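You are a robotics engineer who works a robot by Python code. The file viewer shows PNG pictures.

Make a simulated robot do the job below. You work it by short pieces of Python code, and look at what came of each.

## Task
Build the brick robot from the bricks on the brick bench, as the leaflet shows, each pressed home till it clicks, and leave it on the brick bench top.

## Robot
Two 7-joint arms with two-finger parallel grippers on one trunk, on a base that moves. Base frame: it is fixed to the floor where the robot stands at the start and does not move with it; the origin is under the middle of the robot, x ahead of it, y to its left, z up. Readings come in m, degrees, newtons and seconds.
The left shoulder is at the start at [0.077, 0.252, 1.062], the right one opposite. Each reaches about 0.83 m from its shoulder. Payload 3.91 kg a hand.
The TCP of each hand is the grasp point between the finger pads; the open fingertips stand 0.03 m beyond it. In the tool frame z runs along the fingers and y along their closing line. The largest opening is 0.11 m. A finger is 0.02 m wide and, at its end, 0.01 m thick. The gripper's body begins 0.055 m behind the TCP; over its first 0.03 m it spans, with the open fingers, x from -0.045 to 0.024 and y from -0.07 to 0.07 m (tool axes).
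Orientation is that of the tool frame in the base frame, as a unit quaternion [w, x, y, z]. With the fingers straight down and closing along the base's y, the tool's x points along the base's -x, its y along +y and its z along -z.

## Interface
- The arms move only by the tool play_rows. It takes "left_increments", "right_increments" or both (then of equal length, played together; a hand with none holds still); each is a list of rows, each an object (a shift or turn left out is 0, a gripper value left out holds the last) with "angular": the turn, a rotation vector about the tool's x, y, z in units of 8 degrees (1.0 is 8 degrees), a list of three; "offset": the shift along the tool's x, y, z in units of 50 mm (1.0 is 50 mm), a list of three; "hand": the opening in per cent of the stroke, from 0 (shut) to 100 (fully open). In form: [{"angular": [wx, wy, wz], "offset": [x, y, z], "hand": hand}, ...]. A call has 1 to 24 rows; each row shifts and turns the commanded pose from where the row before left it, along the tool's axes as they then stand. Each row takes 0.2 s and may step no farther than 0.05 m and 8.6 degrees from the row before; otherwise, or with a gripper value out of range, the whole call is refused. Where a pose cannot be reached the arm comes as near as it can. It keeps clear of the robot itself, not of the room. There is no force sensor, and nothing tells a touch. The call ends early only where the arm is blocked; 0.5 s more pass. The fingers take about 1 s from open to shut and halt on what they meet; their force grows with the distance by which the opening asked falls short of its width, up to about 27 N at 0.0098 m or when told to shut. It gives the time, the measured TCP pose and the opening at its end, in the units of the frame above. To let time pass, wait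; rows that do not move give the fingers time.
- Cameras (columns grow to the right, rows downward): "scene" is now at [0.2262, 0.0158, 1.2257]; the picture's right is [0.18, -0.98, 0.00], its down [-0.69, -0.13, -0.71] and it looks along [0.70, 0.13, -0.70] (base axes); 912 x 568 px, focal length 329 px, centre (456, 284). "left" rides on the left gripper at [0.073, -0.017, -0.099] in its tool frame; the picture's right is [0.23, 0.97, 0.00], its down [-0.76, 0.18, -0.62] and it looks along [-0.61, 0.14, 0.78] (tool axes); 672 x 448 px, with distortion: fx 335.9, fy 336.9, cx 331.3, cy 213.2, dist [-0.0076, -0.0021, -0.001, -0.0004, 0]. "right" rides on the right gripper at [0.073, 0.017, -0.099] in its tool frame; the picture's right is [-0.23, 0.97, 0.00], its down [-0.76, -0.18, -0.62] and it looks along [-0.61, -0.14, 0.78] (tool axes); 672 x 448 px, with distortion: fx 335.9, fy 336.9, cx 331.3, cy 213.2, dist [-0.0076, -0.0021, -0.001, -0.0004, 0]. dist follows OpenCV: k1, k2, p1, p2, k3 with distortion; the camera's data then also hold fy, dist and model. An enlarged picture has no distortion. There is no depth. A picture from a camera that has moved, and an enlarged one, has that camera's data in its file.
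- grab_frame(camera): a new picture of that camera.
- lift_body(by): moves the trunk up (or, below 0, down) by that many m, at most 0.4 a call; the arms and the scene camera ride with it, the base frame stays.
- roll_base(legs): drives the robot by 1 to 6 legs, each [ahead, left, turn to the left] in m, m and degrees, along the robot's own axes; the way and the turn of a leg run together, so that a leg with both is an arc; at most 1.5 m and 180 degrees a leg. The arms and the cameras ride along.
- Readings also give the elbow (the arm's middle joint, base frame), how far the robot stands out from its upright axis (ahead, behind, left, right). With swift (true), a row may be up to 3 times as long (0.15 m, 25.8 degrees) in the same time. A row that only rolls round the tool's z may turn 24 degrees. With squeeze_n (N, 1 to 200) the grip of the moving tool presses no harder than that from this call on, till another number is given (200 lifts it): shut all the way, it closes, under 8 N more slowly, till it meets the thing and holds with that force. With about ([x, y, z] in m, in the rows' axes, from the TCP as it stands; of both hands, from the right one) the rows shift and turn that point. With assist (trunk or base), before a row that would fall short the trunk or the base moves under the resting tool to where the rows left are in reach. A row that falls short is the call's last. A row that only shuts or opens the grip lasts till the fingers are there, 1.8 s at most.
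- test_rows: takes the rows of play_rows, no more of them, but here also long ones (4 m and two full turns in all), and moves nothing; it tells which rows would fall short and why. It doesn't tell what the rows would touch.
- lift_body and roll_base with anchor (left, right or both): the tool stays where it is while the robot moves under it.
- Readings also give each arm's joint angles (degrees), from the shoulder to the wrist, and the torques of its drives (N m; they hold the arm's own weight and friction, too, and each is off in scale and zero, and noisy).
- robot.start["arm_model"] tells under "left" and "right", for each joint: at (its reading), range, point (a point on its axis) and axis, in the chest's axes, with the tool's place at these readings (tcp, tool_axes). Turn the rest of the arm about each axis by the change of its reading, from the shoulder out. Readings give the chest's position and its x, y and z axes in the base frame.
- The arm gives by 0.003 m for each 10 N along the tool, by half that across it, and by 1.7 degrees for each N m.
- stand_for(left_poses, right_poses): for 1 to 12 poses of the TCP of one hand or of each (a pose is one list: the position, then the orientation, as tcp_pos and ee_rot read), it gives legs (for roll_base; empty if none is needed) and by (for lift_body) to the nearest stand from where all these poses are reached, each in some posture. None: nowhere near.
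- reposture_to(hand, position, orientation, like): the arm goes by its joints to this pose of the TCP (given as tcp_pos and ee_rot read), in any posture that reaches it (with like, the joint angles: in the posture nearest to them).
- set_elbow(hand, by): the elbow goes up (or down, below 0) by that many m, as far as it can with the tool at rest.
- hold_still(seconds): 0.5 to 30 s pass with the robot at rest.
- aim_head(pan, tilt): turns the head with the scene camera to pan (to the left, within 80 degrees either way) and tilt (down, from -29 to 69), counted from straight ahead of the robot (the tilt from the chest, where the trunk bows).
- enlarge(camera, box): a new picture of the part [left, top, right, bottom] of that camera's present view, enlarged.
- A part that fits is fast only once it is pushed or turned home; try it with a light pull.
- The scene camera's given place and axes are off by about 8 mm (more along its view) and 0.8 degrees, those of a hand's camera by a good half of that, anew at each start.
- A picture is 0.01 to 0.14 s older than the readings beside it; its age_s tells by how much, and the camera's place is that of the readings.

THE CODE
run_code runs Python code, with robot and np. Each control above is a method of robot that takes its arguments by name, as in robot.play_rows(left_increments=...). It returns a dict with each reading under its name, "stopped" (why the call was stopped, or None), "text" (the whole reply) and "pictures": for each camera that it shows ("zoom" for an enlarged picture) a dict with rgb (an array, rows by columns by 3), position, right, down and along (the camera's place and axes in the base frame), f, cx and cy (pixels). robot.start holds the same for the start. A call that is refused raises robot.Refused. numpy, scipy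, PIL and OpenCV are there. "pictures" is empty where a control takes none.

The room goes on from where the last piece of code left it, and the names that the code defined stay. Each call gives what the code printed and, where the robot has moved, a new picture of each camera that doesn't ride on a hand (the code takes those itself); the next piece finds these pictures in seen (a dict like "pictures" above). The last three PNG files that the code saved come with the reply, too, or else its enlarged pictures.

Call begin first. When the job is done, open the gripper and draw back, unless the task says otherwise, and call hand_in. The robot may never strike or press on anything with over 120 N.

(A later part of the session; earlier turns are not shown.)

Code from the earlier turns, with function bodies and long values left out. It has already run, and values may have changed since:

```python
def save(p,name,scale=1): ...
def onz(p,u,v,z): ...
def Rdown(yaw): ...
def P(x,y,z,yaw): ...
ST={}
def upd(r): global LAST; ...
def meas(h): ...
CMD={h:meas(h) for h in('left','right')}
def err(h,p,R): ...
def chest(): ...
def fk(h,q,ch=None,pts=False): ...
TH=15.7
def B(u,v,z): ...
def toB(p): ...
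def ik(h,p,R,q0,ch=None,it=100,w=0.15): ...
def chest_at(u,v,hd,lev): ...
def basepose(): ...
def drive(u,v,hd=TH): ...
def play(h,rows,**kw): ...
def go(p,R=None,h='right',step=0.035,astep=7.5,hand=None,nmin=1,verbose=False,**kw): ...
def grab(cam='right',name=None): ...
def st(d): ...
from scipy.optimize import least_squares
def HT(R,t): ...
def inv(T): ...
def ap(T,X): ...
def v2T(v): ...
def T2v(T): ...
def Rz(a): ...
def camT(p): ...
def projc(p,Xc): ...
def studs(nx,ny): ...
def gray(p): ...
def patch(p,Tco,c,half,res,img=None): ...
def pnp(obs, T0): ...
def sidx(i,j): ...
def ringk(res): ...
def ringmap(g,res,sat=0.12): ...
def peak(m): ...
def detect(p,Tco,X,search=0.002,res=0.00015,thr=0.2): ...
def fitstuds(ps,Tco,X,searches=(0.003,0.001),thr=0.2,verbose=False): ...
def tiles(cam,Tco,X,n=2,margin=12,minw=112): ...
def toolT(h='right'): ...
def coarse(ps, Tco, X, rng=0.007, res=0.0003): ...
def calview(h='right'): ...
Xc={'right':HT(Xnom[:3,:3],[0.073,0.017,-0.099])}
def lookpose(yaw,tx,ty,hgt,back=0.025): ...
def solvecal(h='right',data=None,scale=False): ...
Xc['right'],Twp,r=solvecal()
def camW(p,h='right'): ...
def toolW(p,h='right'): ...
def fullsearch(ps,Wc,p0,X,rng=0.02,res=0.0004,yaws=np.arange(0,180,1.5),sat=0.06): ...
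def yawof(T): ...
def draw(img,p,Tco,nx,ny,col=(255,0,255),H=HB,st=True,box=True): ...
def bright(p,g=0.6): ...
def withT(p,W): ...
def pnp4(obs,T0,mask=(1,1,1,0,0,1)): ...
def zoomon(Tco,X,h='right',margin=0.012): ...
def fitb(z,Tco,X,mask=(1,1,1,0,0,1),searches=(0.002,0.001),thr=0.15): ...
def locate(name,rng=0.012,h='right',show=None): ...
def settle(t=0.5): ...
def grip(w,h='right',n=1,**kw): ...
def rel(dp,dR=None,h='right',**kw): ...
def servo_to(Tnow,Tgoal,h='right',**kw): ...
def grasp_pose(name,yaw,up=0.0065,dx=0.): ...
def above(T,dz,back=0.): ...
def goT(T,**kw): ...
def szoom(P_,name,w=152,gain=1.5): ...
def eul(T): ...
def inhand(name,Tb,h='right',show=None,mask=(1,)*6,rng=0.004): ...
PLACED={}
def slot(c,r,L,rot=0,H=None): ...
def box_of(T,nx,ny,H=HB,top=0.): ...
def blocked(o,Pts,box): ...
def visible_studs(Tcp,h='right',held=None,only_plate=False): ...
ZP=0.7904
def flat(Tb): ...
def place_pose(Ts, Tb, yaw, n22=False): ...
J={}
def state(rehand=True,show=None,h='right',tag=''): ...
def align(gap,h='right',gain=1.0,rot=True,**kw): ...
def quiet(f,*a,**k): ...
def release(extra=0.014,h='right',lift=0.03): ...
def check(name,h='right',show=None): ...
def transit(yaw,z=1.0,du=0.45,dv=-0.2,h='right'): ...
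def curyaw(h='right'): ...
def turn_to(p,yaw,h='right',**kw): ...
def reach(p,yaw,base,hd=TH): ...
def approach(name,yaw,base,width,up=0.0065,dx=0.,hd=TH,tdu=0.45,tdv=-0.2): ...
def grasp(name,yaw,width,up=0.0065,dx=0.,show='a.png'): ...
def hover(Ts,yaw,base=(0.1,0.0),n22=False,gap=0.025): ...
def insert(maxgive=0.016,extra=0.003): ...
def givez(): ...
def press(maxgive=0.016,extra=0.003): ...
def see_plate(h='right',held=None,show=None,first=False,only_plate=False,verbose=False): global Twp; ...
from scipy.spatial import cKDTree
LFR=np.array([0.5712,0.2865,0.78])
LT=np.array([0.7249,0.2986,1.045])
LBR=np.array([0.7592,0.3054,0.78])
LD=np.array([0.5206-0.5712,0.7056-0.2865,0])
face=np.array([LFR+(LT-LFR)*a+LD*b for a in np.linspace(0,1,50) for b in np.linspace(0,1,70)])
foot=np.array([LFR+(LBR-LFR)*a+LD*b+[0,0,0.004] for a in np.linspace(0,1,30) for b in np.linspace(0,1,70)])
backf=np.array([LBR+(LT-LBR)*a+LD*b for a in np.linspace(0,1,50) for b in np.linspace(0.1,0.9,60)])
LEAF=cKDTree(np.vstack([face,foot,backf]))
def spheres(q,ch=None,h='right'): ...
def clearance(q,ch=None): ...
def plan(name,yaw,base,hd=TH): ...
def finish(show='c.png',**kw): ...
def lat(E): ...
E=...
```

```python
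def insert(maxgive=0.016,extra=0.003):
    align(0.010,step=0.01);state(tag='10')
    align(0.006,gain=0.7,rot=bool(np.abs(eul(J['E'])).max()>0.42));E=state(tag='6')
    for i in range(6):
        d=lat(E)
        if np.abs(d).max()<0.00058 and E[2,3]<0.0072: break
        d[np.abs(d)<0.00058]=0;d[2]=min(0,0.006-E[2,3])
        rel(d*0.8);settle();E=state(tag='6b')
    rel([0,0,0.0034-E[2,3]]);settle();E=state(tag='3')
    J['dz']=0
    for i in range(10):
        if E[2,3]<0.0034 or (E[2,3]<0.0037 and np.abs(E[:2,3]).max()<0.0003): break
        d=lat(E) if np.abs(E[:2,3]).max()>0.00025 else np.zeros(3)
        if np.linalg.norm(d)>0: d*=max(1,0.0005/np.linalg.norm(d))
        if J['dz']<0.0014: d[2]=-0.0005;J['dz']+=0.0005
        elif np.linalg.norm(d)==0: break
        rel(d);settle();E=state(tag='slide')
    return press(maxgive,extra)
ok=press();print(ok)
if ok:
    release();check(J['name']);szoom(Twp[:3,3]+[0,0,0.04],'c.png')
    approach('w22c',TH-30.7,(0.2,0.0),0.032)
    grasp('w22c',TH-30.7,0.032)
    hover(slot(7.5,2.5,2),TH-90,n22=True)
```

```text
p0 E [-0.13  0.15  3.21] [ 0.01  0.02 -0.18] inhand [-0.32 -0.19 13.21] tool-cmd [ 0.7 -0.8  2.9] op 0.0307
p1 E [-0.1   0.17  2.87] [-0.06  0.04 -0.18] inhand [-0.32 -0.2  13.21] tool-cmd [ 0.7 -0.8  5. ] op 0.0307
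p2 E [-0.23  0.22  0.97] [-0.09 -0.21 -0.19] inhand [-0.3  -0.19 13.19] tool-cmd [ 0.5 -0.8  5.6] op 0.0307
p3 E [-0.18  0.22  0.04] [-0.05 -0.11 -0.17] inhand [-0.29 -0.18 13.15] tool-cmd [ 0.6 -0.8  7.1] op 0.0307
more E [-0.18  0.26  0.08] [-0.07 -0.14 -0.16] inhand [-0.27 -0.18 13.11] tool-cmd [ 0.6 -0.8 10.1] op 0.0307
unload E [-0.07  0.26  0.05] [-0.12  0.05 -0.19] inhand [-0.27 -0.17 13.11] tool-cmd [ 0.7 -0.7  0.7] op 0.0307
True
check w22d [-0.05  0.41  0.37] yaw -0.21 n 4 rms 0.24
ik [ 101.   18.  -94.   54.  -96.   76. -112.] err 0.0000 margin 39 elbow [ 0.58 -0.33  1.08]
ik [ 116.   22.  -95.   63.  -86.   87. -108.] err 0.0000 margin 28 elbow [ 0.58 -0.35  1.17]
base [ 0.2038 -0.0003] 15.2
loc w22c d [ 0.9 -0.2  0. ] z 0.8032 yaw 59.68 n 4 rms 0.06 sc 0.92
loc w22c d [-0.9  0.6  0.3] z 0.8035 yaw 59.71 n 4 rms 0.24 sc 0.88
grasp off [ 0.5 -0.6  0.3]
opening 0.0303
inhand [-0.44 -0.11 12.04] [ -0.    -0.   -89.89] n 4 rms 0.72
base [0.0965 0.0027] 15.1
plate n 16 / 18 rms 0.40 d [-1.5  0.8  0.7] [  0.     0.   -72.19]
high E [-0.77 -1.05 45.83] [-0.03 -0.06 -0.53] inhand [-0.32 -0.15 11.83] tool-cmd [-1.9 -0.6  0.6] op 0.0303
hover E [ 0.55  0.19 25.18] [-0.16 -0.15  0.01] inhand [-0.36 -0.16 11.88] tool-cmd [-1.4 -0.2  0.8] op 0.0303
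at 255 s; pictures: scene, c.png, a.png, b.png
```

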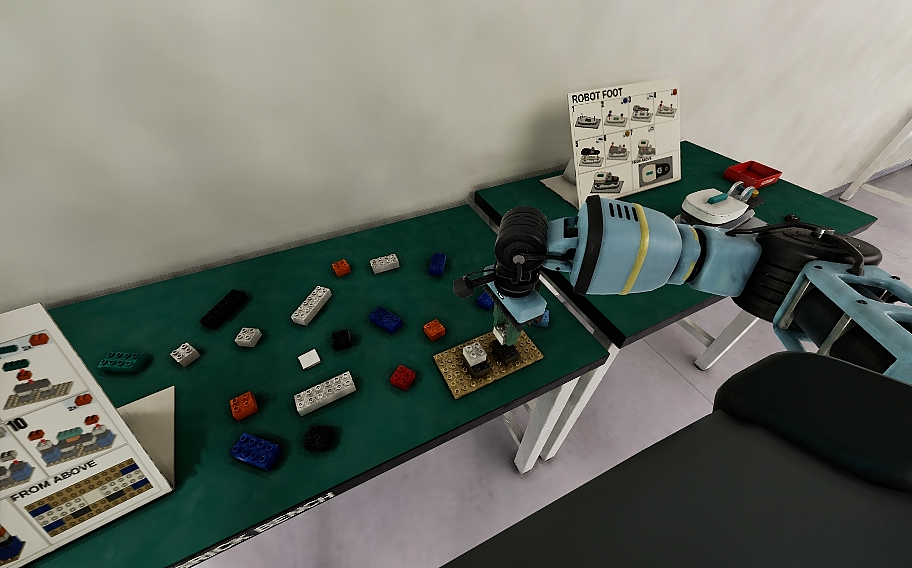

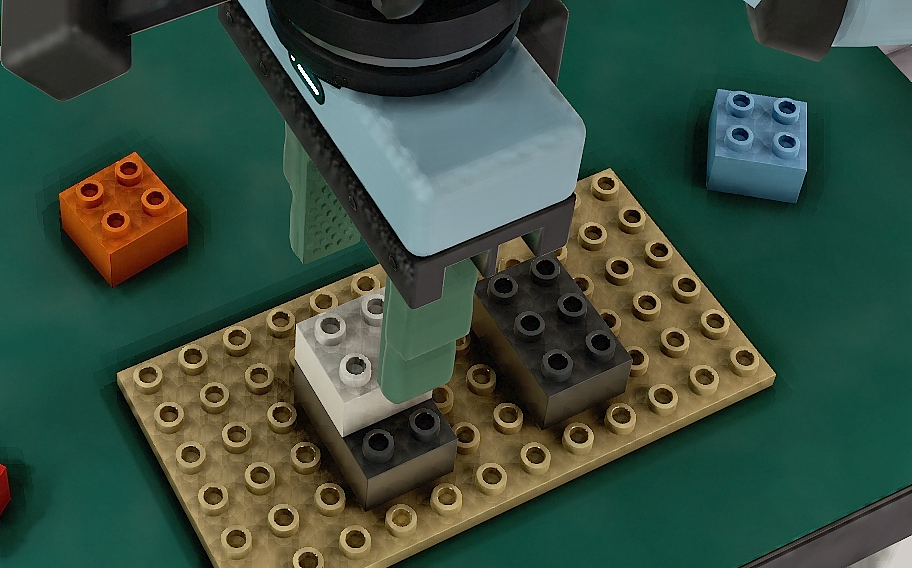

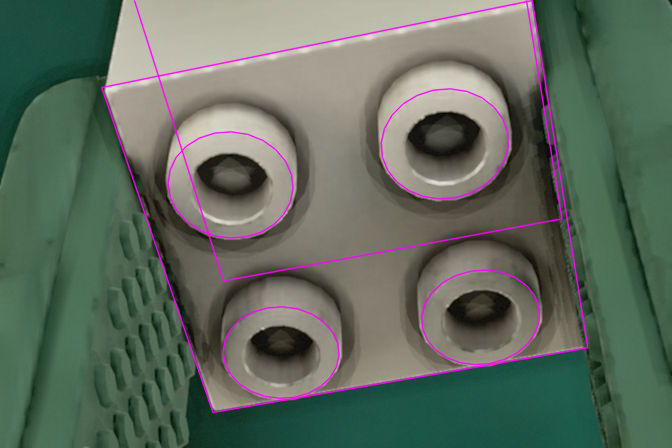

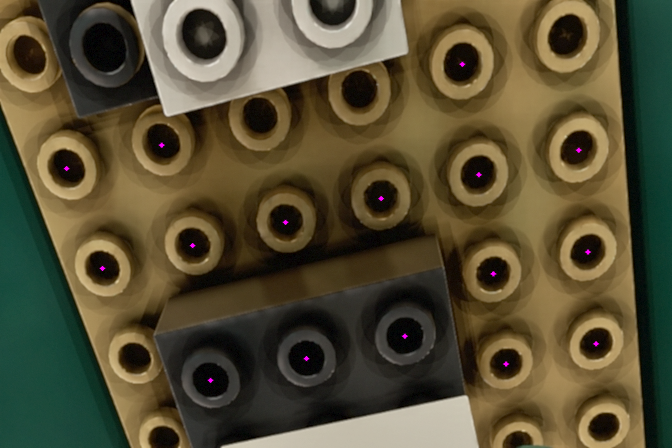

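```python
def survey(yaws=(TH-90,TH-180,TH-265),hgt=0.13,back=-0.01,held=None,names=None,ret=TH-90,centre=None,show=None):
    views=[]
    p0,R0=CMD['right'];zz=ZP+hgt;go([p0[0],p0[1],max(zz,p0[2])],R0)
    C=Twp[:3,3] if centre is None else ap(Twp,centre)
    for y in yaws:
        turn_to(np.r_[C[:2],zz]+Rdown(y)[:,0]*back,y);settle()
        T0=inv(toolT()@Xc['right'])@Twp
        X,own=visible_studs(T0,'right',held)
        ps=tiles('right',T0,X,2,margin=20)
        T0=inv(camW(ps[0]))@Twp
        T0,sc=coarse(ps,T0,X[own==-1],rng=0.004)
        T0,obs=fitstuds(ps,T0,X[own==-1],thr=0.45)
        vv={}
        for i,k in enumerate(PLACED):
            if (names is None or k in names) and (own==i).sum()>=2:
                Ts=PLACED[k][0];Xb=ap(inv(Ts),X[own==i]);z=zoomon(T0@Ts,Xb,margin=0.009)
                kk,uv,sc=detect(z,T0@Ts,Xb,0.0015,thr=0.2)
                if len(kk): vv[k]=(z,T0@Ts,Xb[kk],uv)
        views.append(vv)
        if show: save(bright(ps[0]),show)
    out={}
    for k in PLACED:
        ob=[v[k] for v in views if k in v]
        if not ob: continue
        def f(x):
            D=HT(Rz(np.degrees(x[3])),x[:3]);return np.concatenate([((projc(z,ap(T@D,X))-uv)/z['f']*1000).ravel() for z,T,X,uv in ob])
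        s_=least_squares(f,np.zeros(4),x_scale=1e-3,loss='soft_l1',f_scale=0.5)
        d=PLACED[k][0][:3,:3]@s_.x[:3];out[k]=np.r_[d,s_.x[3]]
        print('%-6s'%k,'plate-frame offset mm',(d*1000).round(2),'yaw %.2f'%np.degrees(s_.x[3]),'views',[len(o[2]) for o in ob],'rms %.2f'%f(s_.x).std())
    if ret is not None: turn_to(CMD['right'][0],ret)
    return out
o=survey(yaws=(TH-90,TH,TH-180,TH-265),held=(J['Tb'],(2,2)),back=-0.035,show='a.png')
```

```text
g23b   plate-frame offset mm [0.06 0.08 0.18] yaw -0.11 views [2] rms 0.00
g23a   plate-frame offset mm [-0.13 -0.02 -0.1 ] yaw -0.09 views [6, 5, 4] rms 0.31
w22d   plate-frame offset mm [-0.24  0.   -0.41] yaw -0.24 views [3, 4, 3] rms 0.31
at 275 s; pictures: scene, a.png
```

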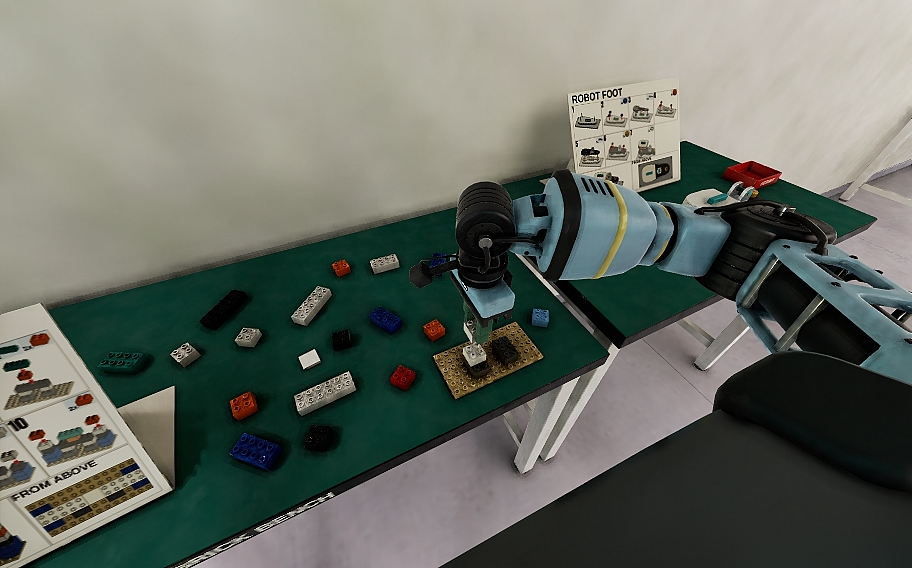

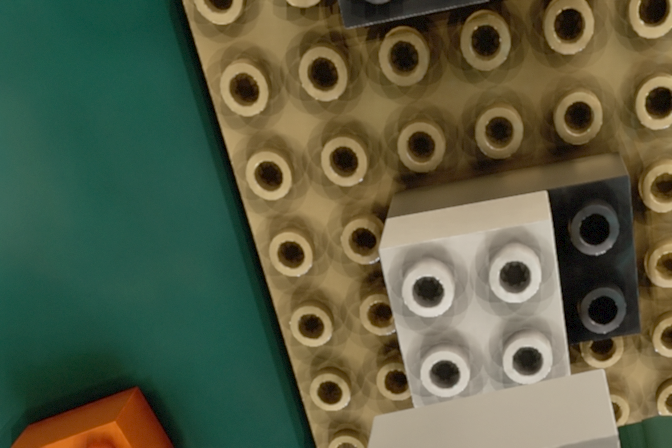

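```python
hover(slot(7.5,2.5,2),TH-90,n22=True)
finish()
```

```text
plate n 18 / 18 rms 0.43 d [ 0.1 -0.2  0.3] [  0.     0.   -72.18]
high E [-2.26  0.59 47.81] [ 0.19  0.02 -0.26] inhand [-0.27 -0.15 11.82] tool-cmd [-2.3 -0.3  2.7] op 0.0303
hover E [-0.29 -0.65 23.33] [-0.12 -0.13  0.14] inhand [-0.33 -0.16 11.89] tool-cmd [-2.4 -0.9  1.1] op 0.0303
10 E [0.52 0.3  9.64] [-0.21  0.03  0.05] inhand [-0.32 -0.16 11.89] tool-cmd [-2.  -0.4  0.8] op 0.0303
6 E [-0.52  0.85  5.54] [-0.3  -0.07  0.09] inhand [-0.3  -0.15 11.86] tool-cmd [-1.5  1.4  0.3] op 0.0303
plate n 13 / 13 rms 0.65 d [0. 0. 1.] [  0.     0.   -72.18]
6b E [-0.45  0.79  5.63] [-0.3  -0.08  0.05] inhand [-0.3  -0.16 11.86] tool-cmd [-2.   1.8  0.4] op 0.0303
6b E [-0.07 -0.72  5.56] [-0.22 -0.12  0.05] inhand [-0.32 -0.16 11.88] tool-cmd [-1.7  1.   0.3] op 0.0303
6b E [-0.07 -0.64  5.58] [-0.22 -0.12  0.06] inhand [-0.32 -0.16 11.88] tool-cmd [-1.8  0.5  0.4] op 0.0303
6b E [-0.06 -0.61  5.6 ] [-0.22 -0.12  0.06] inhand [-0.31 -0.15 11.87] tool-cmd [-1.8  0.   0.4] op 0.0303
6b E [0.47 0.32 5.58] [-0.2  -0.12  0.06] inhand [-0.33 -0.16 11.9 ] tool-cmd [-1.6  0.6  0.4] op 0.0303
3 E [0.35 0.35 3.63] [-0.23 -0.05  0.05] inhand [-0.29 -0.15 11.85] tool-cmd [-1.7  0.6  0.5] op 0.0303
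slide E [-0.14  0.02  3.15] [-0.2  -0.1  -0.06] inhand [-0.29 -0.15 11.84] tool-cmd [-1.8  0.6  0.6] op 0.0303
p0 E [-0.12  0.05  2.78] [-0.27 -0.08 -0.07] inhand [-0.31 -0.15 11.87] tool-cmd [-1.8  0.6  2.7] op 0.0303
p1 E [-0.11  0.05  2.37] [-0.29 -0.11 -0.06] inhand [-0.31 -0.15 11.87] tool-cmd [-1.8  0.6  4.8] op 0.0303
p2 E [-0.05  0.06 -0.37] [-0.25 -0.04 -0.05] inhand [-0.32 -0.15 11.89] tool-cmd [-1.7  0.7  4.6] op 0.0303
more E [-0.04  0.07 -0.38] [-0.25 -0.05 -0.04] inhand [-0.32 -0.15 11.89] tool-cmd [-1.7  0.7  7.6] op 0.0303
unload E [-0.07  0.07 -0.21] [-0.17 -0.1  -0.03] inhand [-0.31 -0.15 11.88] tool-cmd [-1.7  0.6  0.9] op 0.0303
home True
check w22c [-0.07  0.32  0.24] yaw -0.08 n 4 rms 0.23
at 297 s; pictures: scene, b.png, a.png, c.png
```

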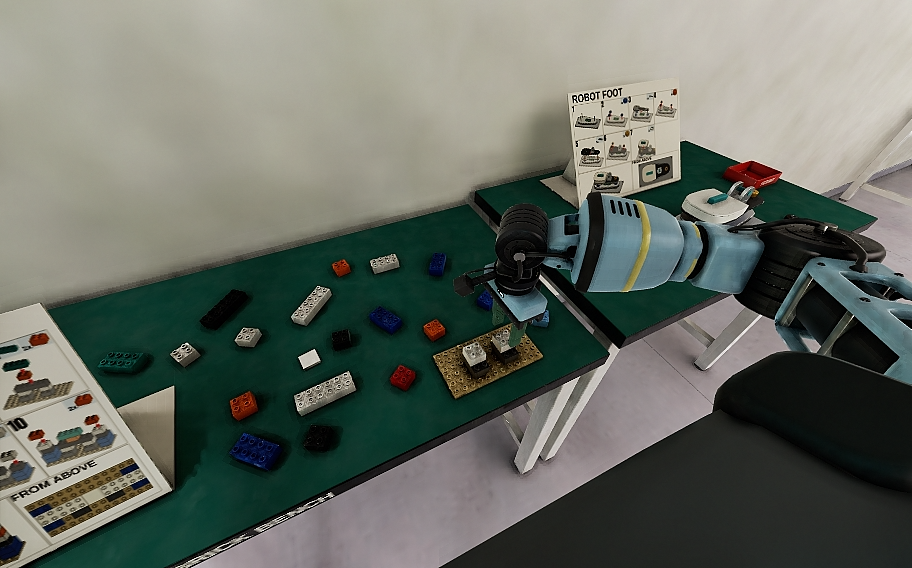

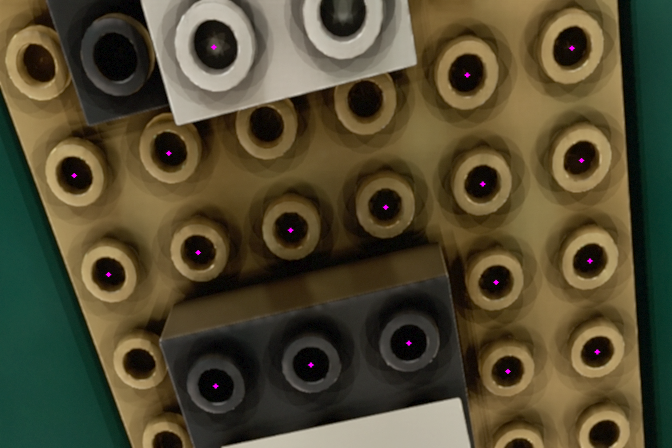

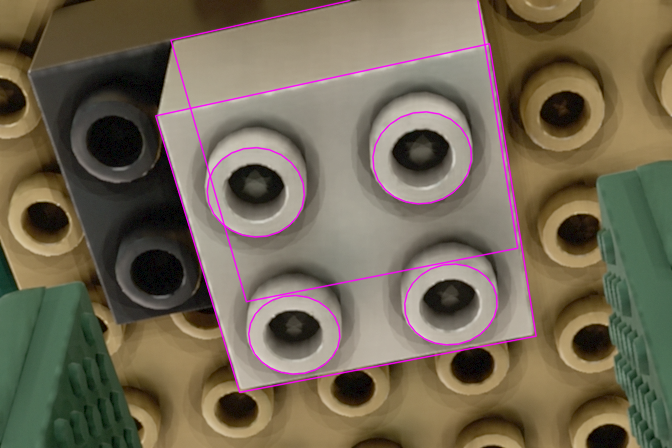

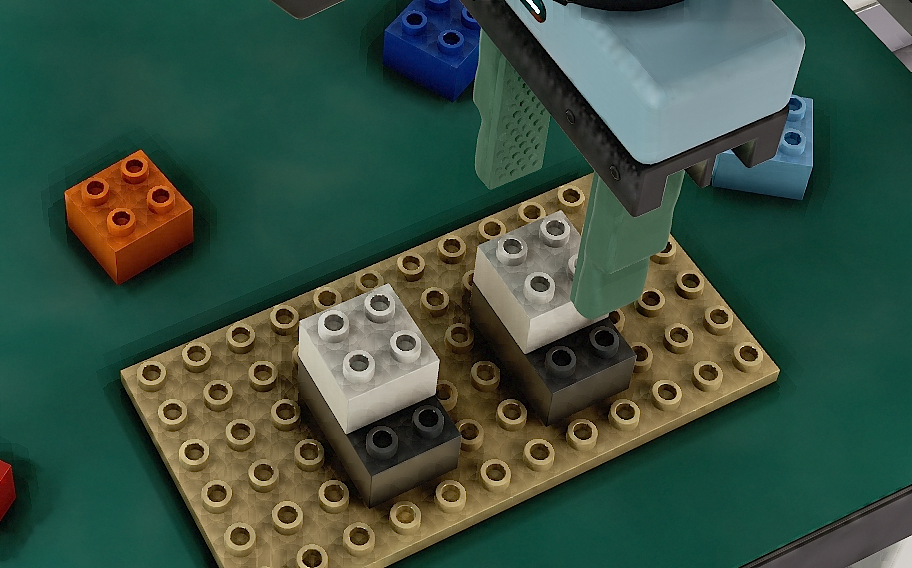

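```python
approach('k26',TH-39.7,(0.31,0.3),0.032);print(clearance(ST['right_joint angles']))
grasp('k26',TH-39.7,0.032)
inhand('k26',J['Tb'])
hover(slot(5.5,2.5,3),TH-90)
szoom(J['Tt'][:3,3]-[0,0,0.04],'c.png');
```

```text
ik [101.   9. -95.  56. -97.  77. -92.] err 0.0000 margin 32 elbow [0.69 0.02 1.08]
ik [117.  13. -96.  65. -85.  86. -89.] err 0.0000 margin 29 elbow [0.7  0.   1.17]
base [0.3142 0.3057] 15.2
(np.float64(0.113), 'cam', np.float64(0.099))
loc k26 d [-0.8  0.6  0.4] z 0.8036 yaw 139.77 n 12 rms 0.28 sc 0.71
loc k26 d [ 1.4 -0.8  0.2] z 0.8037 yaw 139.84 n 12 rms 0.29 sc 0.72
grasp off [-0.5 -0.6 -0.5]
opening 0.0306
inhand [ 0.24 -0.12 13.82] [0.   0.   0.03] n 12 rms 0.51
inhand [ 0.33 -0.1  13.71] [-0.51 -0.01  0.07] n 12 rms 0.29
base [0.1015 0.0029] 15.0
plate n 10 / 11 rms 0.25 d [-0.4  0.  -0.2] [  0.     0.   -71.98]
high E [ 1.43 -0.11 46.34] [ 0.34 -0.03 -0.3 ] inhand [ 0.22 -0.18 13.92] tool-cmd [-0.2  1.5  1.4] op 0.0306
hover E [ 0.05  0.19 24.21] [-0.27 -0.12  0.19] inhand [ 0.22 -0.18 13.89] tool-cmd [-0.5  1.4  0.6] op 0.0306
at 327 s; pictures: scene, a.png, b.png, c.png
```

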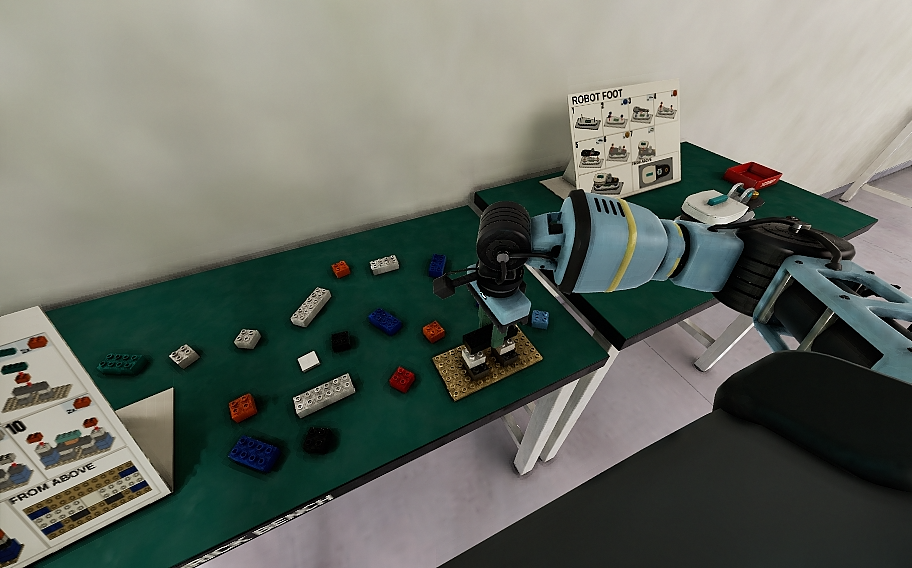

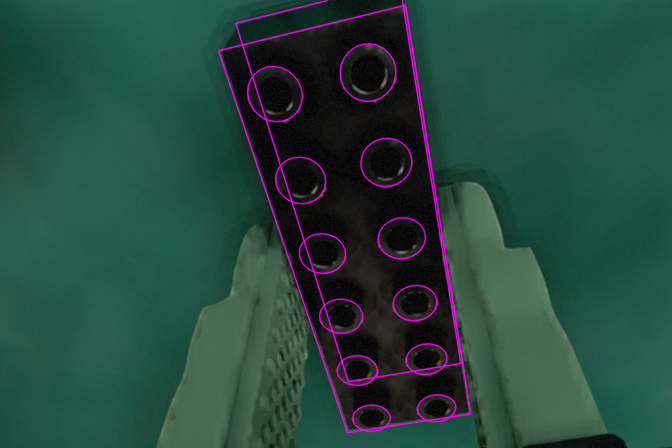

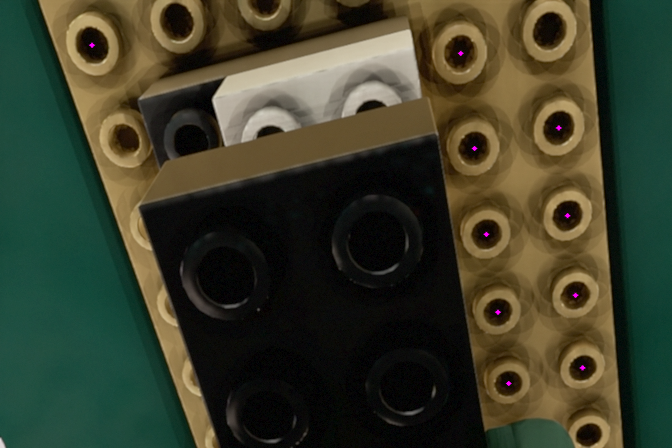

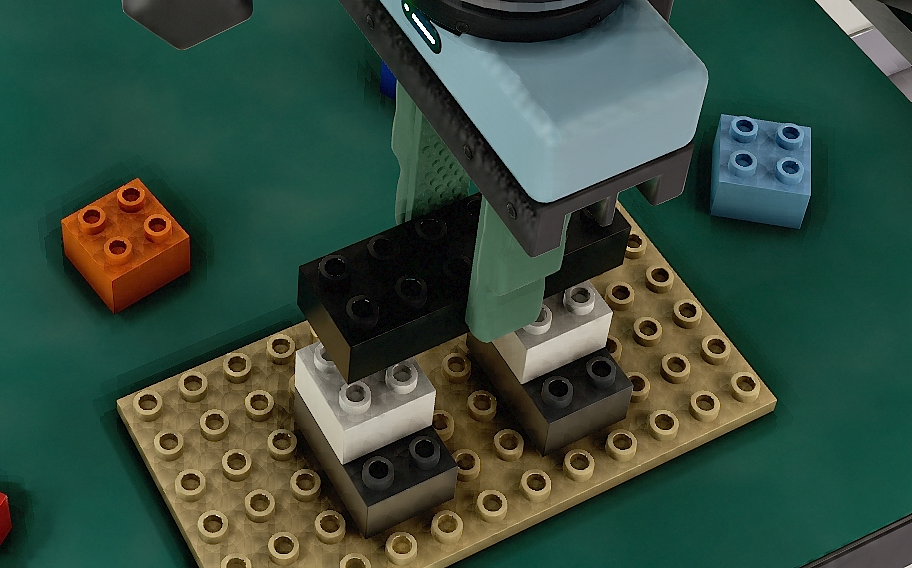

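```python
finish()
```

```text
10 E [-0.88  0.64  9.74] [-0.04  0.29  0.18] inhand [ 0.22 -0.19 13.91] tool-cmd [-0.8  0.4  0.4] op 0.0306
6 E [-0.31  0.18  5.92] [0.06 0.39 0.16] inhand [ 0.22 -0.19 13.91] tool-cmd [-0.8  0.5  0.3] op 0.0306
3 E [-0.28  0.15  4.06] [0.07 0.24 0.15] inhand [ 0.23 -0.18 13.89] tool-cmd [-0.8  0.5  0.9] op 0.0306
slide E [0.2  0.17 3.55] [ 0.13  0.31 -0.07] inhand [ 0.23 -0.19 13.89] tool-cmd [-1.2  0.5  0.9] op 0.0306
p0 E [0.18 0.2  3.31] [ 0.06  0.25 -0.08] inhand [ 0.23 -0.19 13.9 ] tool-cmd [-1.3  0.5  3.2] op 0.0306
p1 E [0.21 0.3  3.11] [-0.08  0.25 -0.06] inhand [ 0.23 -0.2  13.9 ] tool-cmd [-1.4  0.4  5.5] op 0.0306
p2 E [0.23 0.24 2.74] [-0.02  0.35 -0.08] inhand [ 0.2  -0.2  13.93] tool-cmd [-1.3  0.5  7.7] op 0.0306
p3 E [0.23 0.38 2.52] [-0.24  0.35 -0.05] inhand [ 0.21 -0.2  13.93] tool-cmd [-1.5  0.5  9.9] op 0.0306
p4 E [ 0.08  0.15 -0.18] [-0.09  0.37 -0.06] inhand [ 0.08 -0.18 13.97] tool-cmd [-1.3  0.5  9.8] op 0.0306
more E [ 0.04  0.21 -0.27] [-0.14  0.35 -0.02] inhand [ 0.06 -0.21 14.03] tool-cmd [-1.3  0.5 12.8] op 0.0306
unload E [ 0.07  0.16 -0.13] [-0.1   0.34 -0.02] inhand [ 0.09 -0.17 13.93] tool-cmd [-1.3  0.5  0.7] op 0.0306
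home True
plate n 28 / 29 rms 0.67 d [ 0.8 -0.6  0.1] [  0.     0.   -71.97]
check k26 [0.14 0.08 0.05] yaw 0.01 n 12 rms 0.23
at 341 s; pictures: scene, a.png, c.png
```

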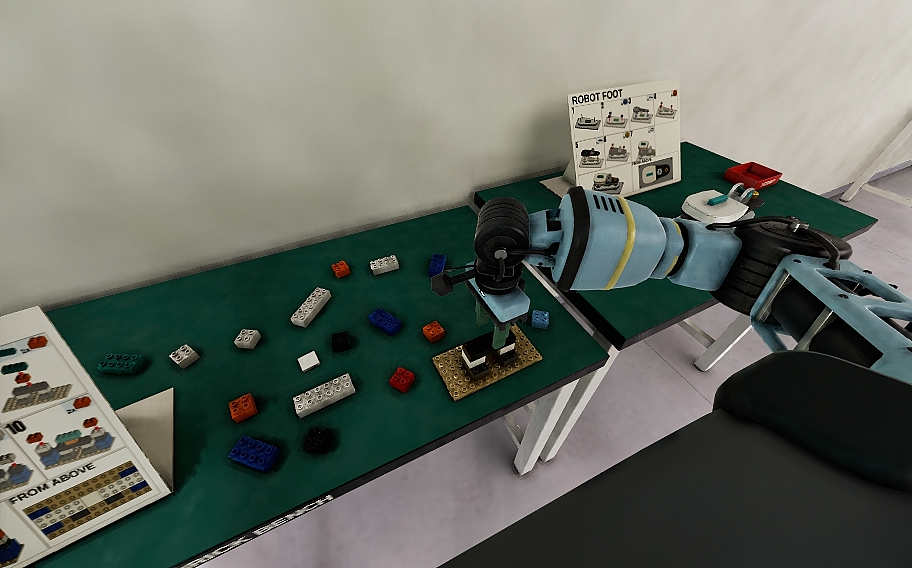

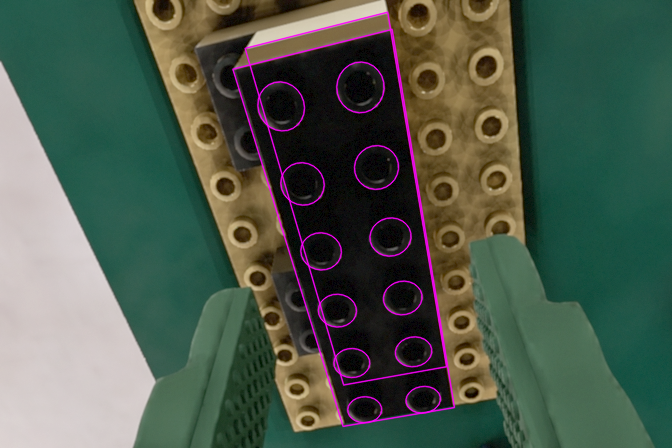

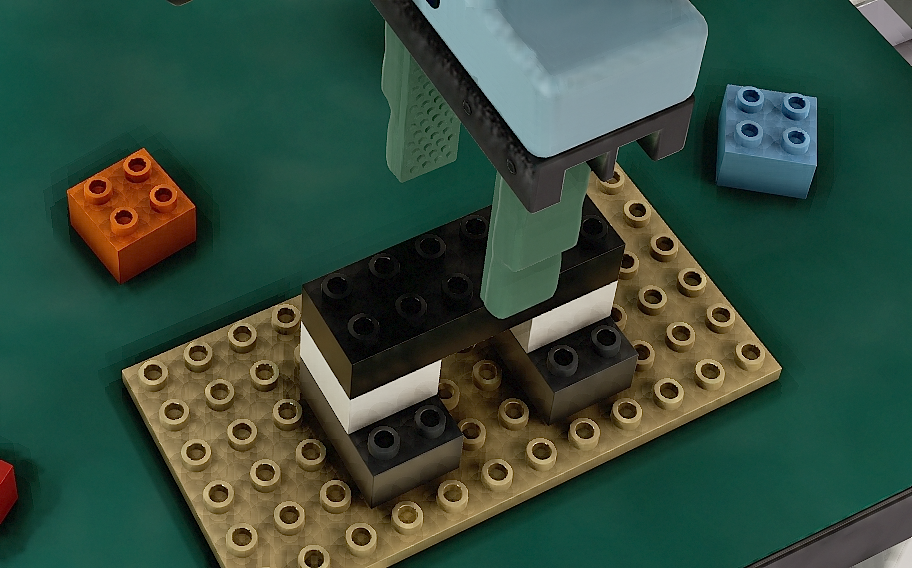

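```python
approach('o22c',TH-80.2,(0.1,0.0),0.032)
grasp('o22c',TH-80.2,0.032)
hover(slot(5.5,2.5,4),TH-90,n22=True)
finish()
```

```text
ik [ 100.   27.  -95.   76. -100.   76.  -49.] err 0.0000 margin 39 elbow [ 0.46 -0.38  1.08]
ik [117.  30. -96.  83. -87.  86. -47.] err 0.0000 margin 29 elbow [ 0.46 -0.39  1.18]
loc o22c d [-0.2 -0.6  0.5] z 0.8037 yaw 11.81 n 4 rms 0.05 sc 0.93
loc o22c d [-0.4 -0.2 -0.5] z 0.8032 yaw 11.80 n 4 rms 0.22 sc 0.88
grasp off [ 0.  -0.5 -0.4]
opening 0.0304
inhand [-0.36 -0.07 13.32] [ -0.     0.   -90.08] n 4 rms 0.81
plate n 18 / 19 rms 0.39 d [ 0.   0.1 -0. ] [ -0.     0.   -71.95]
high E [-0.63  2.52 45.97] [-0.02  0.14  0.17] inhand [-0.39 -0.1  13.38] tool-cmd [-1.3  2.2  1. ] op 0.0304
hover E [-0.38 -0.8  24.43] [0.04 0.2  0.13] inhand [-0.41 -0.1  13.39] tool-cmd [-1.4  1.4  0.5] op 0.0304
10 E [-0.51 -0.82  9.8 ] [-0.18 -0.27 -0.35] inhand [-0.42 -0.11 13.4 ] tool-cmd [-1.7  0.5  0.3] op 0.0304
6 E [0.02 0.02 5.67] [-0.19 -0.27 -0.32] inhand [-0.42 -0.11 13.39] tool-cmd [-1.7  0.8 -0.1] op 0.0304
plate n 16 / 16 rms 0.61 d [1.3 0.  0.4] [  0.     0.   -71.97]
3 E [-0.2   0.33  3.64] [-0.24 -0.26 -0.28] inhand [-0.41 -0.11 13.38] tool-cmd [-2.   1.   0.2] op 0.0304
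slide E [-0.26  0.07  3.29] [-0.   -0.38 -0.18] inhand [-0.43 -0.11 13.41] tool-cmd [-2.4  1.1  0.3] op 0.0304
p0 E [-0.4   0.03  2.67] [ 0.15 -0.58 -0.1 ] inhand [-0.45 -0.11 13.44] tool-cmd [-2.5  0.9  2.3] op 0.0304
plate n 16 / 16 rms 0.61 d [ 0.7 -0.7  0.7] [ -0.     0.   -71.97]
p1 E [-0.45  0.04  2.41] [ 0.14 -0.65 -0.09] inhand [-0.45 -0.11 13.43] tool-cmd [-2.6  0.9  4.5] op 0.0304
p2 E [-0.12  0.23 -0.07] [-0.03 -0.34 -0.12] inhand [-0.42 -0.11 13.38] tool-cmd [-2.2  1.3  4.5] op 0.0304
more E [-0.09  0.21 -0.07] [ 0.09 -0.29 -0.08] inhand [-0.4  -0.11 13.35] tool-cmd [-2.2  1.2  7.4] op 0.0304
unload E [-0.05  0.26 -0.1 ] [ 0.07 -0.25 -0.15] inhand [-0.42 -0.11 13.37] tool-cmd [-0.6  0.3  0.7] op 0.0304
home True
check o22c [-0.11  0.32  0.35] yaw -0.22 n 4 rms 0.22
at 372 s; pictures: scene, b.png, a.png, c.png
```

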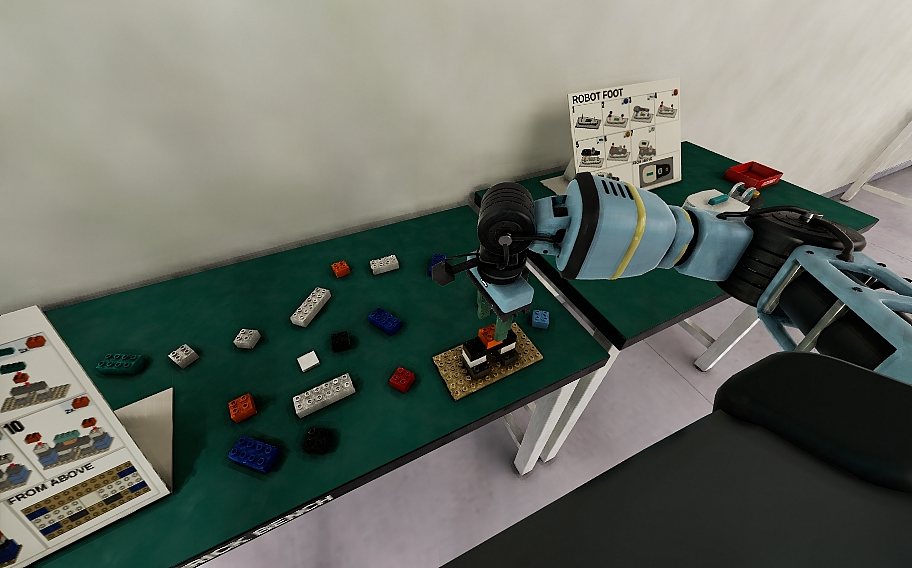

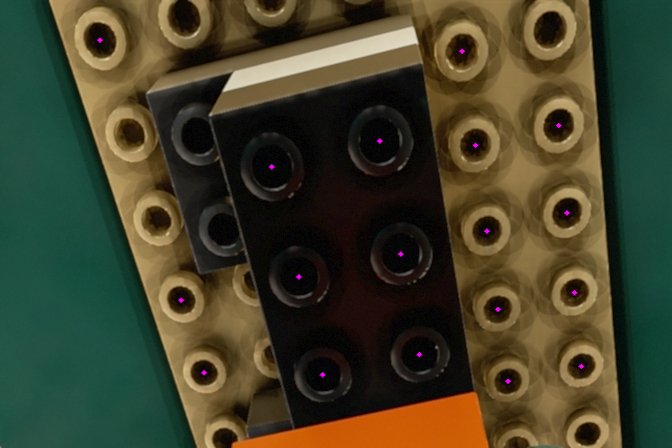

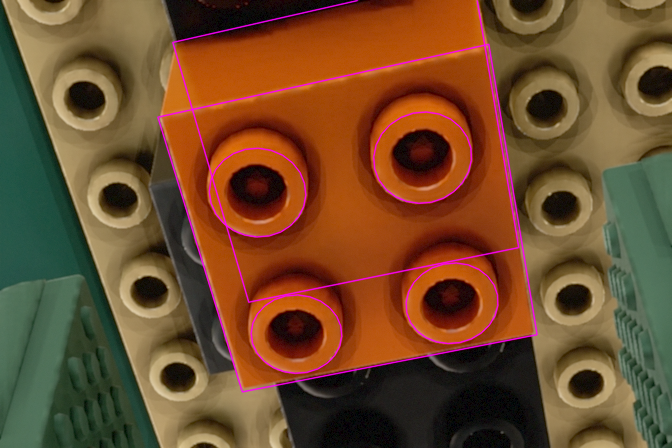

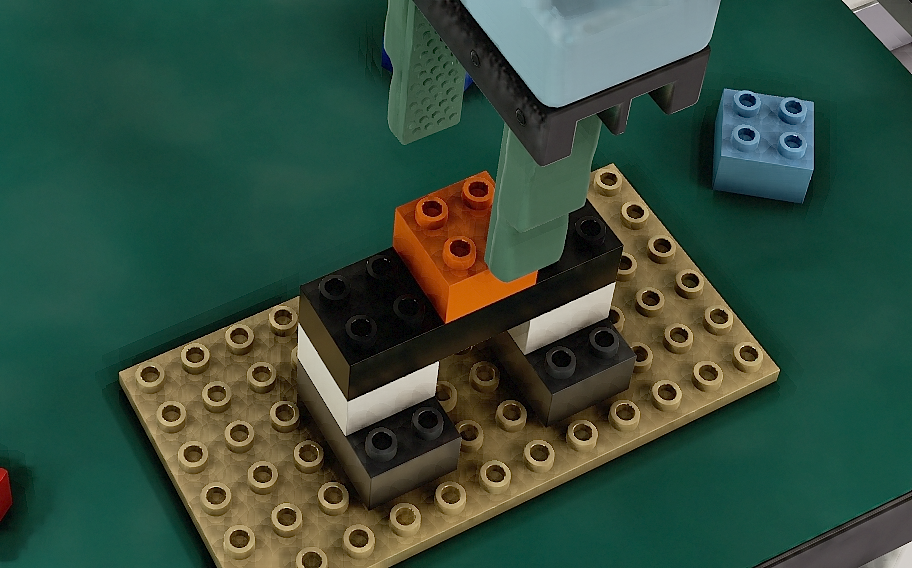

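```python
YG=TH-117.7
for b,hd in[((0.28,0.25),25),((0.28,0.22),30),((0.30,0.22),25)]:
    ch=chest_at(*b,TH+hd,1);print(b,hd)
    for w in[(0.78,0.05,1.0),(0.89,0.15,0.97),(0.89,0.28,0.95),(0.88,0.39,0.92),(0.844,0.393,0.87),(0.844,0.393,0.8165)]:
        q,e,m,el=ik('right',B(*w),Rdown(YG),[100,30,-88,95,-100,85,10],ch,60);print('  ',w,q.round(),round(e,3),clearance(q,ch))
transit(YG)
upd(robot.aim_head(pan=65,tilt=35));
```

```text
(0.28, 0.25) 25
   (0.78, 0.05, 1.0) [106.  84. -76. 127. -87.  95.   6.] 0.0 (np.float64(0.191), 'body', np.float64(0.235))
   (0.89, 0.15, 0.97) [115.  59. -91.  99. -90.  90.   3.] 0.0 (np.float64(0.137), 'body', np.float64(0.125))
   (0.89, 0.28, 0.95) [115.  39. -95.  87. -89.  86.  11.] 0.0 (np.float64(0.075), 'body', np.float64(0.125))
   (0.88, 0.39, 0.92) [112.  20. -96.  70. -90.  83.  12.] 0.0 (np.float64(0.066), 'body', np.float64(0.135))
   (0.844, 0.393, 0.87) [107.  21. -96.  76. -95.  80.  19.] 0.0 (np.float64(0.025), 'body', np.float64(0.171))
   (0.844, 0.393, 0.8165) [101.  19. -96.  72. -99.  76.  17.] 0.0 (np.float64(0.018), 'body', np.float64(0.171))
(0.28, 0.22) 30
   (0.78, 0.05, 1.0) [103.  88. -72. 131. -86.  95.  11.] 0.0 (np.float64(0.191), 'body', np.float64(0.235))
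   (0.89, 0.15, 0.97) [113.  63. -89. 103. -90.  90.   7.] 0.0 (np.float64(0.137), 'body', np.float64(0.125))
   (0.89, 0.28, 0.95) [115.  43. -94.  89. -90.  86.  14.] 0.0 (np.float64(0.075), 'body', np.float64(0.125))
   (0.88, 0.39, 0.92) [112.  24. -95.  71. -90.  83.  15.] 0.0 (np.float64(0.066), 'body', np.float64(0.135))
   (0.844, 0.393, 0.87) [106.  24. -96.  77. -95.  80.  22.] 0.0 (np.float64(0.025), 'body', np.float64(0.171))
   (0.844, 0.393, 0.8165) [100.  22. -95.  73. -99.  76.  20.] 0.0 (np.float64(0.018), 'body', np.float64(0.171))
(0.3, 0.22) 25
   (0.78, 0.05, 1.0) [110.  80. -79. 131. -86.  95.  14.] 0.0 (np.float64(0.191), 'body', np.float64(0.235))
   (0.89, 0.15, 0.97) [115.  56. -92. 102. -90.  89.   9.] 0.0 (np.float64(0.137), 'body', np.float64(0.125))
   (0.89, 0.28, 0.95) [115.  35. -95.  88. -89.  85.  15.] 0.0 (np.float64(0.075), 'body', np.float64(0.125))
   (0.88, 0.39, 0.92) [112.  16. -96.  69. -90.  83.  15.] 0.0 (np.float64(0.066), 'body', np.float64(0.135))
   (0.844, 0.393, 0.87) [107.  16. -96.  75. -95.  80.  22.] 0.0 (np.float64(0.025), 'body', np.float64(0.171))
   (0.844, 0.393, 0.8165) [101.  15. -96.  70. -99.  77.  20.] 0.0 (np.float64(0.018), 'body', np.float64(0.171))
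at 376 s; pictures: scene
```

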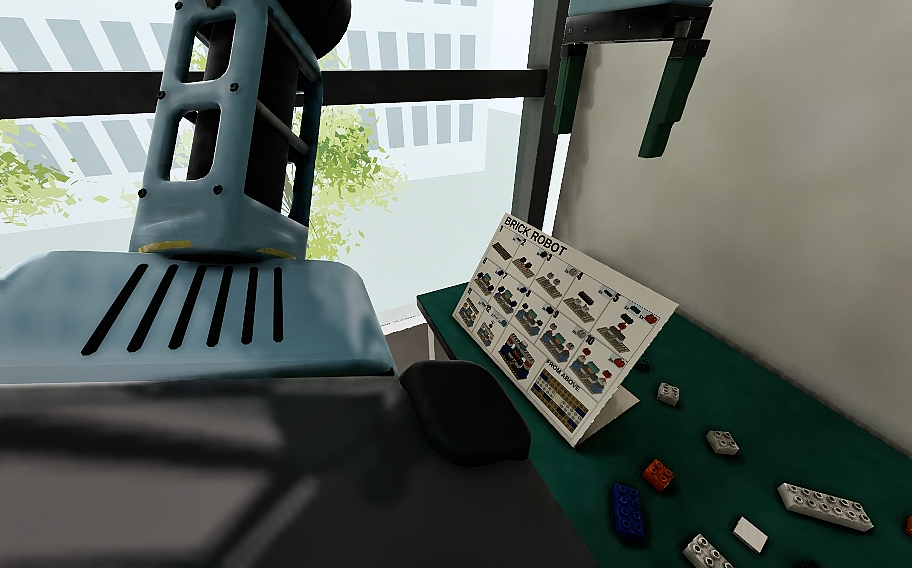

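```python
sp=seen['scene'];print('window base',toB(onz(sp,400,330,0.0)),'bench left',toB(onz(sp,417,297,0.78)))
assert toB(onz(sp,400,330,0.0))[1]>1.1
transit(YG,du=0.45,dv=-0.25)
drive(0.28,0.24,TH+25)
upd(robot.aim_head(pan=-5,tilt=45))
print(toB(meas('right')[0]),toB(meas('left')[0]))
for w in[(0.80,0.12,1.0),(0.89,0.15,0.97),(0.89,0.28,0.95)]:
    turn_to(B(*w),YG,hand=0.052/0.11*100,step=0.025);print(ST['right_joint angles'],clearance(ST['right_joint angles']))
settle();pg=grab('right','a.png')
```

```text
window base [0.5687 1.543  0.    ] bench left [0.4677 0.814  0.78  ]
base [0.2768 0.2407] 41.7
[0.791  0.2142 1.0009] [0.5028 0.7466 1.3089]
[99.6, 69.5, -68.3, 120.8, -89.9, 99.4, 14.2] (np.float64(0.124), 'body', np.float64(0.215))
[100.1, 58.1, -71.8, 98.5, -95.9, 97.3, 2.5] (np.float64(0.136), 'body', np.float64(0.125))
[101.0, 37.9, -74.0, 85.6, -100.7, 96.9, 9.4] (np.float64(0.076), 'body', np.float64(0.124))
at 387 s; pictures: scene, a.png
```

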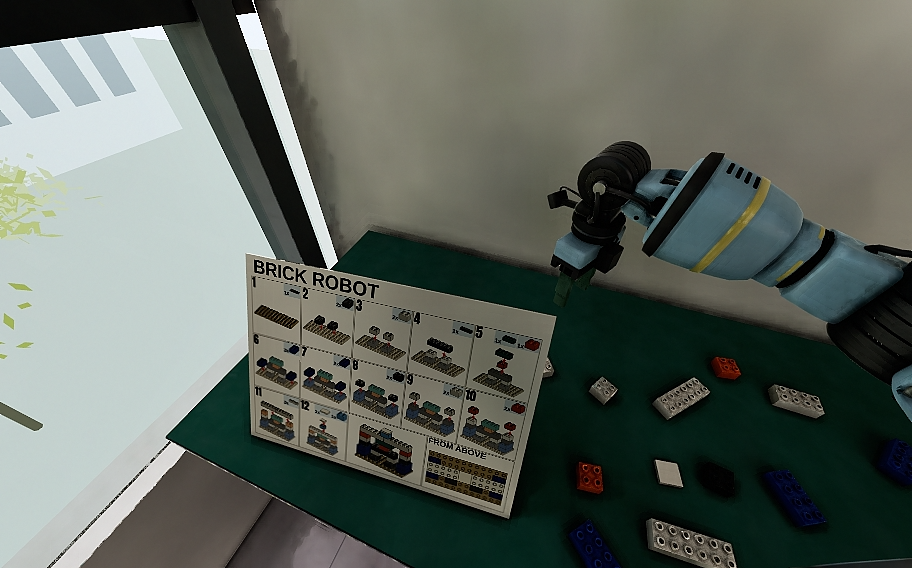

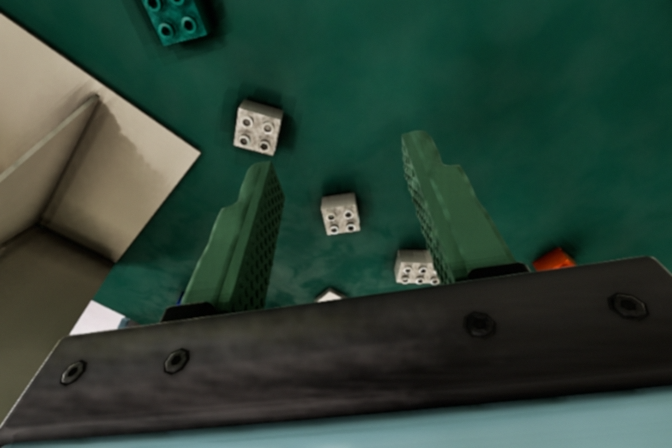

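```python
for w in[(0.88,0.39,0.92),(0.848,0.393,0.872)]:
    turn_to(B(*w),YG,step=0.015);print(ST['right_joint angles'],clearance(ST['right_joint angles']),toB(np.array(ST['right_elbow'])))
settle();pg=grab('right','a.png')
G=grasp_pose('green',YG)
q,e,m,el=ik('right',G[:3,3],G[:3,:3],ST['right_joint angles'],None,30,w=0);print(q.round(),clearance(q))
szoom(B(0.76,0.33,0.98),'b.png',w=300);
```

```text
[101.3, 19.4, -76.6, 67.7, -104.3, 93.6, 10.1] (np.float64(0.062), 'fore', np.float64(0.134)) [0.7612 0.1068 1.0998]
[96.4, 20.3, -78.6, 73.7, -107.0, 90.1, 15.4] (np.float64(0.029), 'body', np.float64(0.166)) [0.7554 0.1009 1.0701]
[  92.   19.  -81.   70. -110.   85.   14.] (np.float64(0.018), 'body', np.float64(0.171))
at 391 s; pictures: scene, a.png, b.png
```

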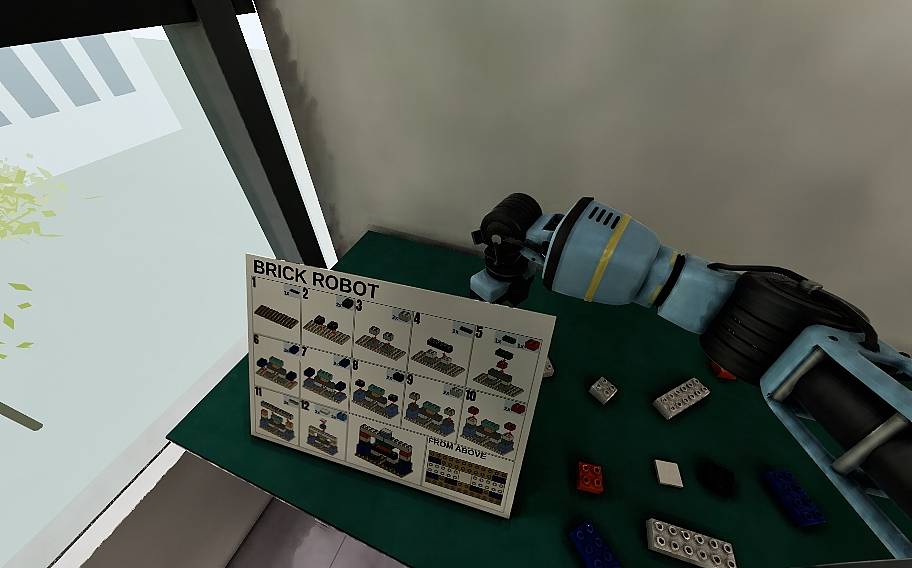

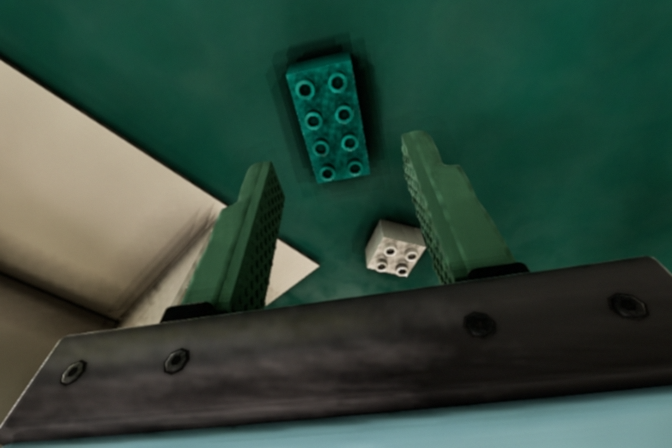

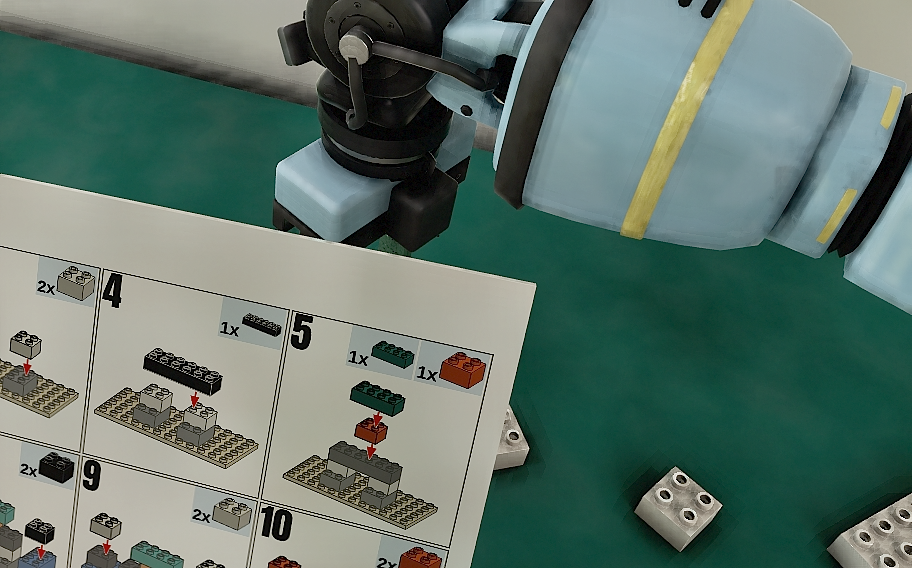

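```python
grasp('green',YG,0.032)
for w in[(0.88,0.39,0.94),(0.89,0.28,0.96),(0.89,0.15,0.98),(0.80,0.10,1.0)]:
    turn_to(B(*w),YG,step=0.025);print(clearance(ST['right_joint angles']))
szoom(B(0.7,0.35,0.9),'c.png',w=500)
transit(YG,du=0.45,dv=-0.25)
drive(0.15,0.2,TH)
drive(0.1,0.0,TH)
upd(robot.aim_head(pan=-25,tilt=42))
hover(slot(5.5,2.5,5),TH-90)
```

```text
loc green d [1.6 0.7 0.7] z 0.8039 yaw 62.23 n 8 rms 0.06 sc 0.94
loc green d [-2.1 -0.6 -0.2] z 0.8037 yaw 62.30 n 8 rms 0.18 sc 0.95
grasp off [-0.4  0.5  0.4]
opening 0.0304
inhand [ 0.6  -0.04 12.24] [-0.    0.   -0.05] n 8 rms 0.44
(np.float64(0.069), 'body', np.float64(0.135))
(np.float64(0.074), 'body', np.float64(0.127))
(np.float64(0.137), 'body', np.float64(0.124))
(np.float64(0.143), 'body', np.float64(0.215))
base [0.1496 0.2024] 16.2
base [ 0.1008 -0.0023] 15.4
plate n 15 / 16 rms 0.39 d [-0.8  0.7 -0.2] [ -0.    -0.   -71.81]
high E [ 1.72  1.49 44.23] [-0.21  0.28 -0.22] inhand [ 0.88 -0.02 12.02] tool-cmd [-1.9  0.9 -1. ] op 0.0304
hover E [ 0.41 -1.37 25.59] [0.25 0.08 0.28] inhand [ 0.83 -0.03 12.11] tool-cmd [-0.7  1.8 -0.3] op 0.0304
at 418 s; pictures: scene, a.png, c.png, b.png
```

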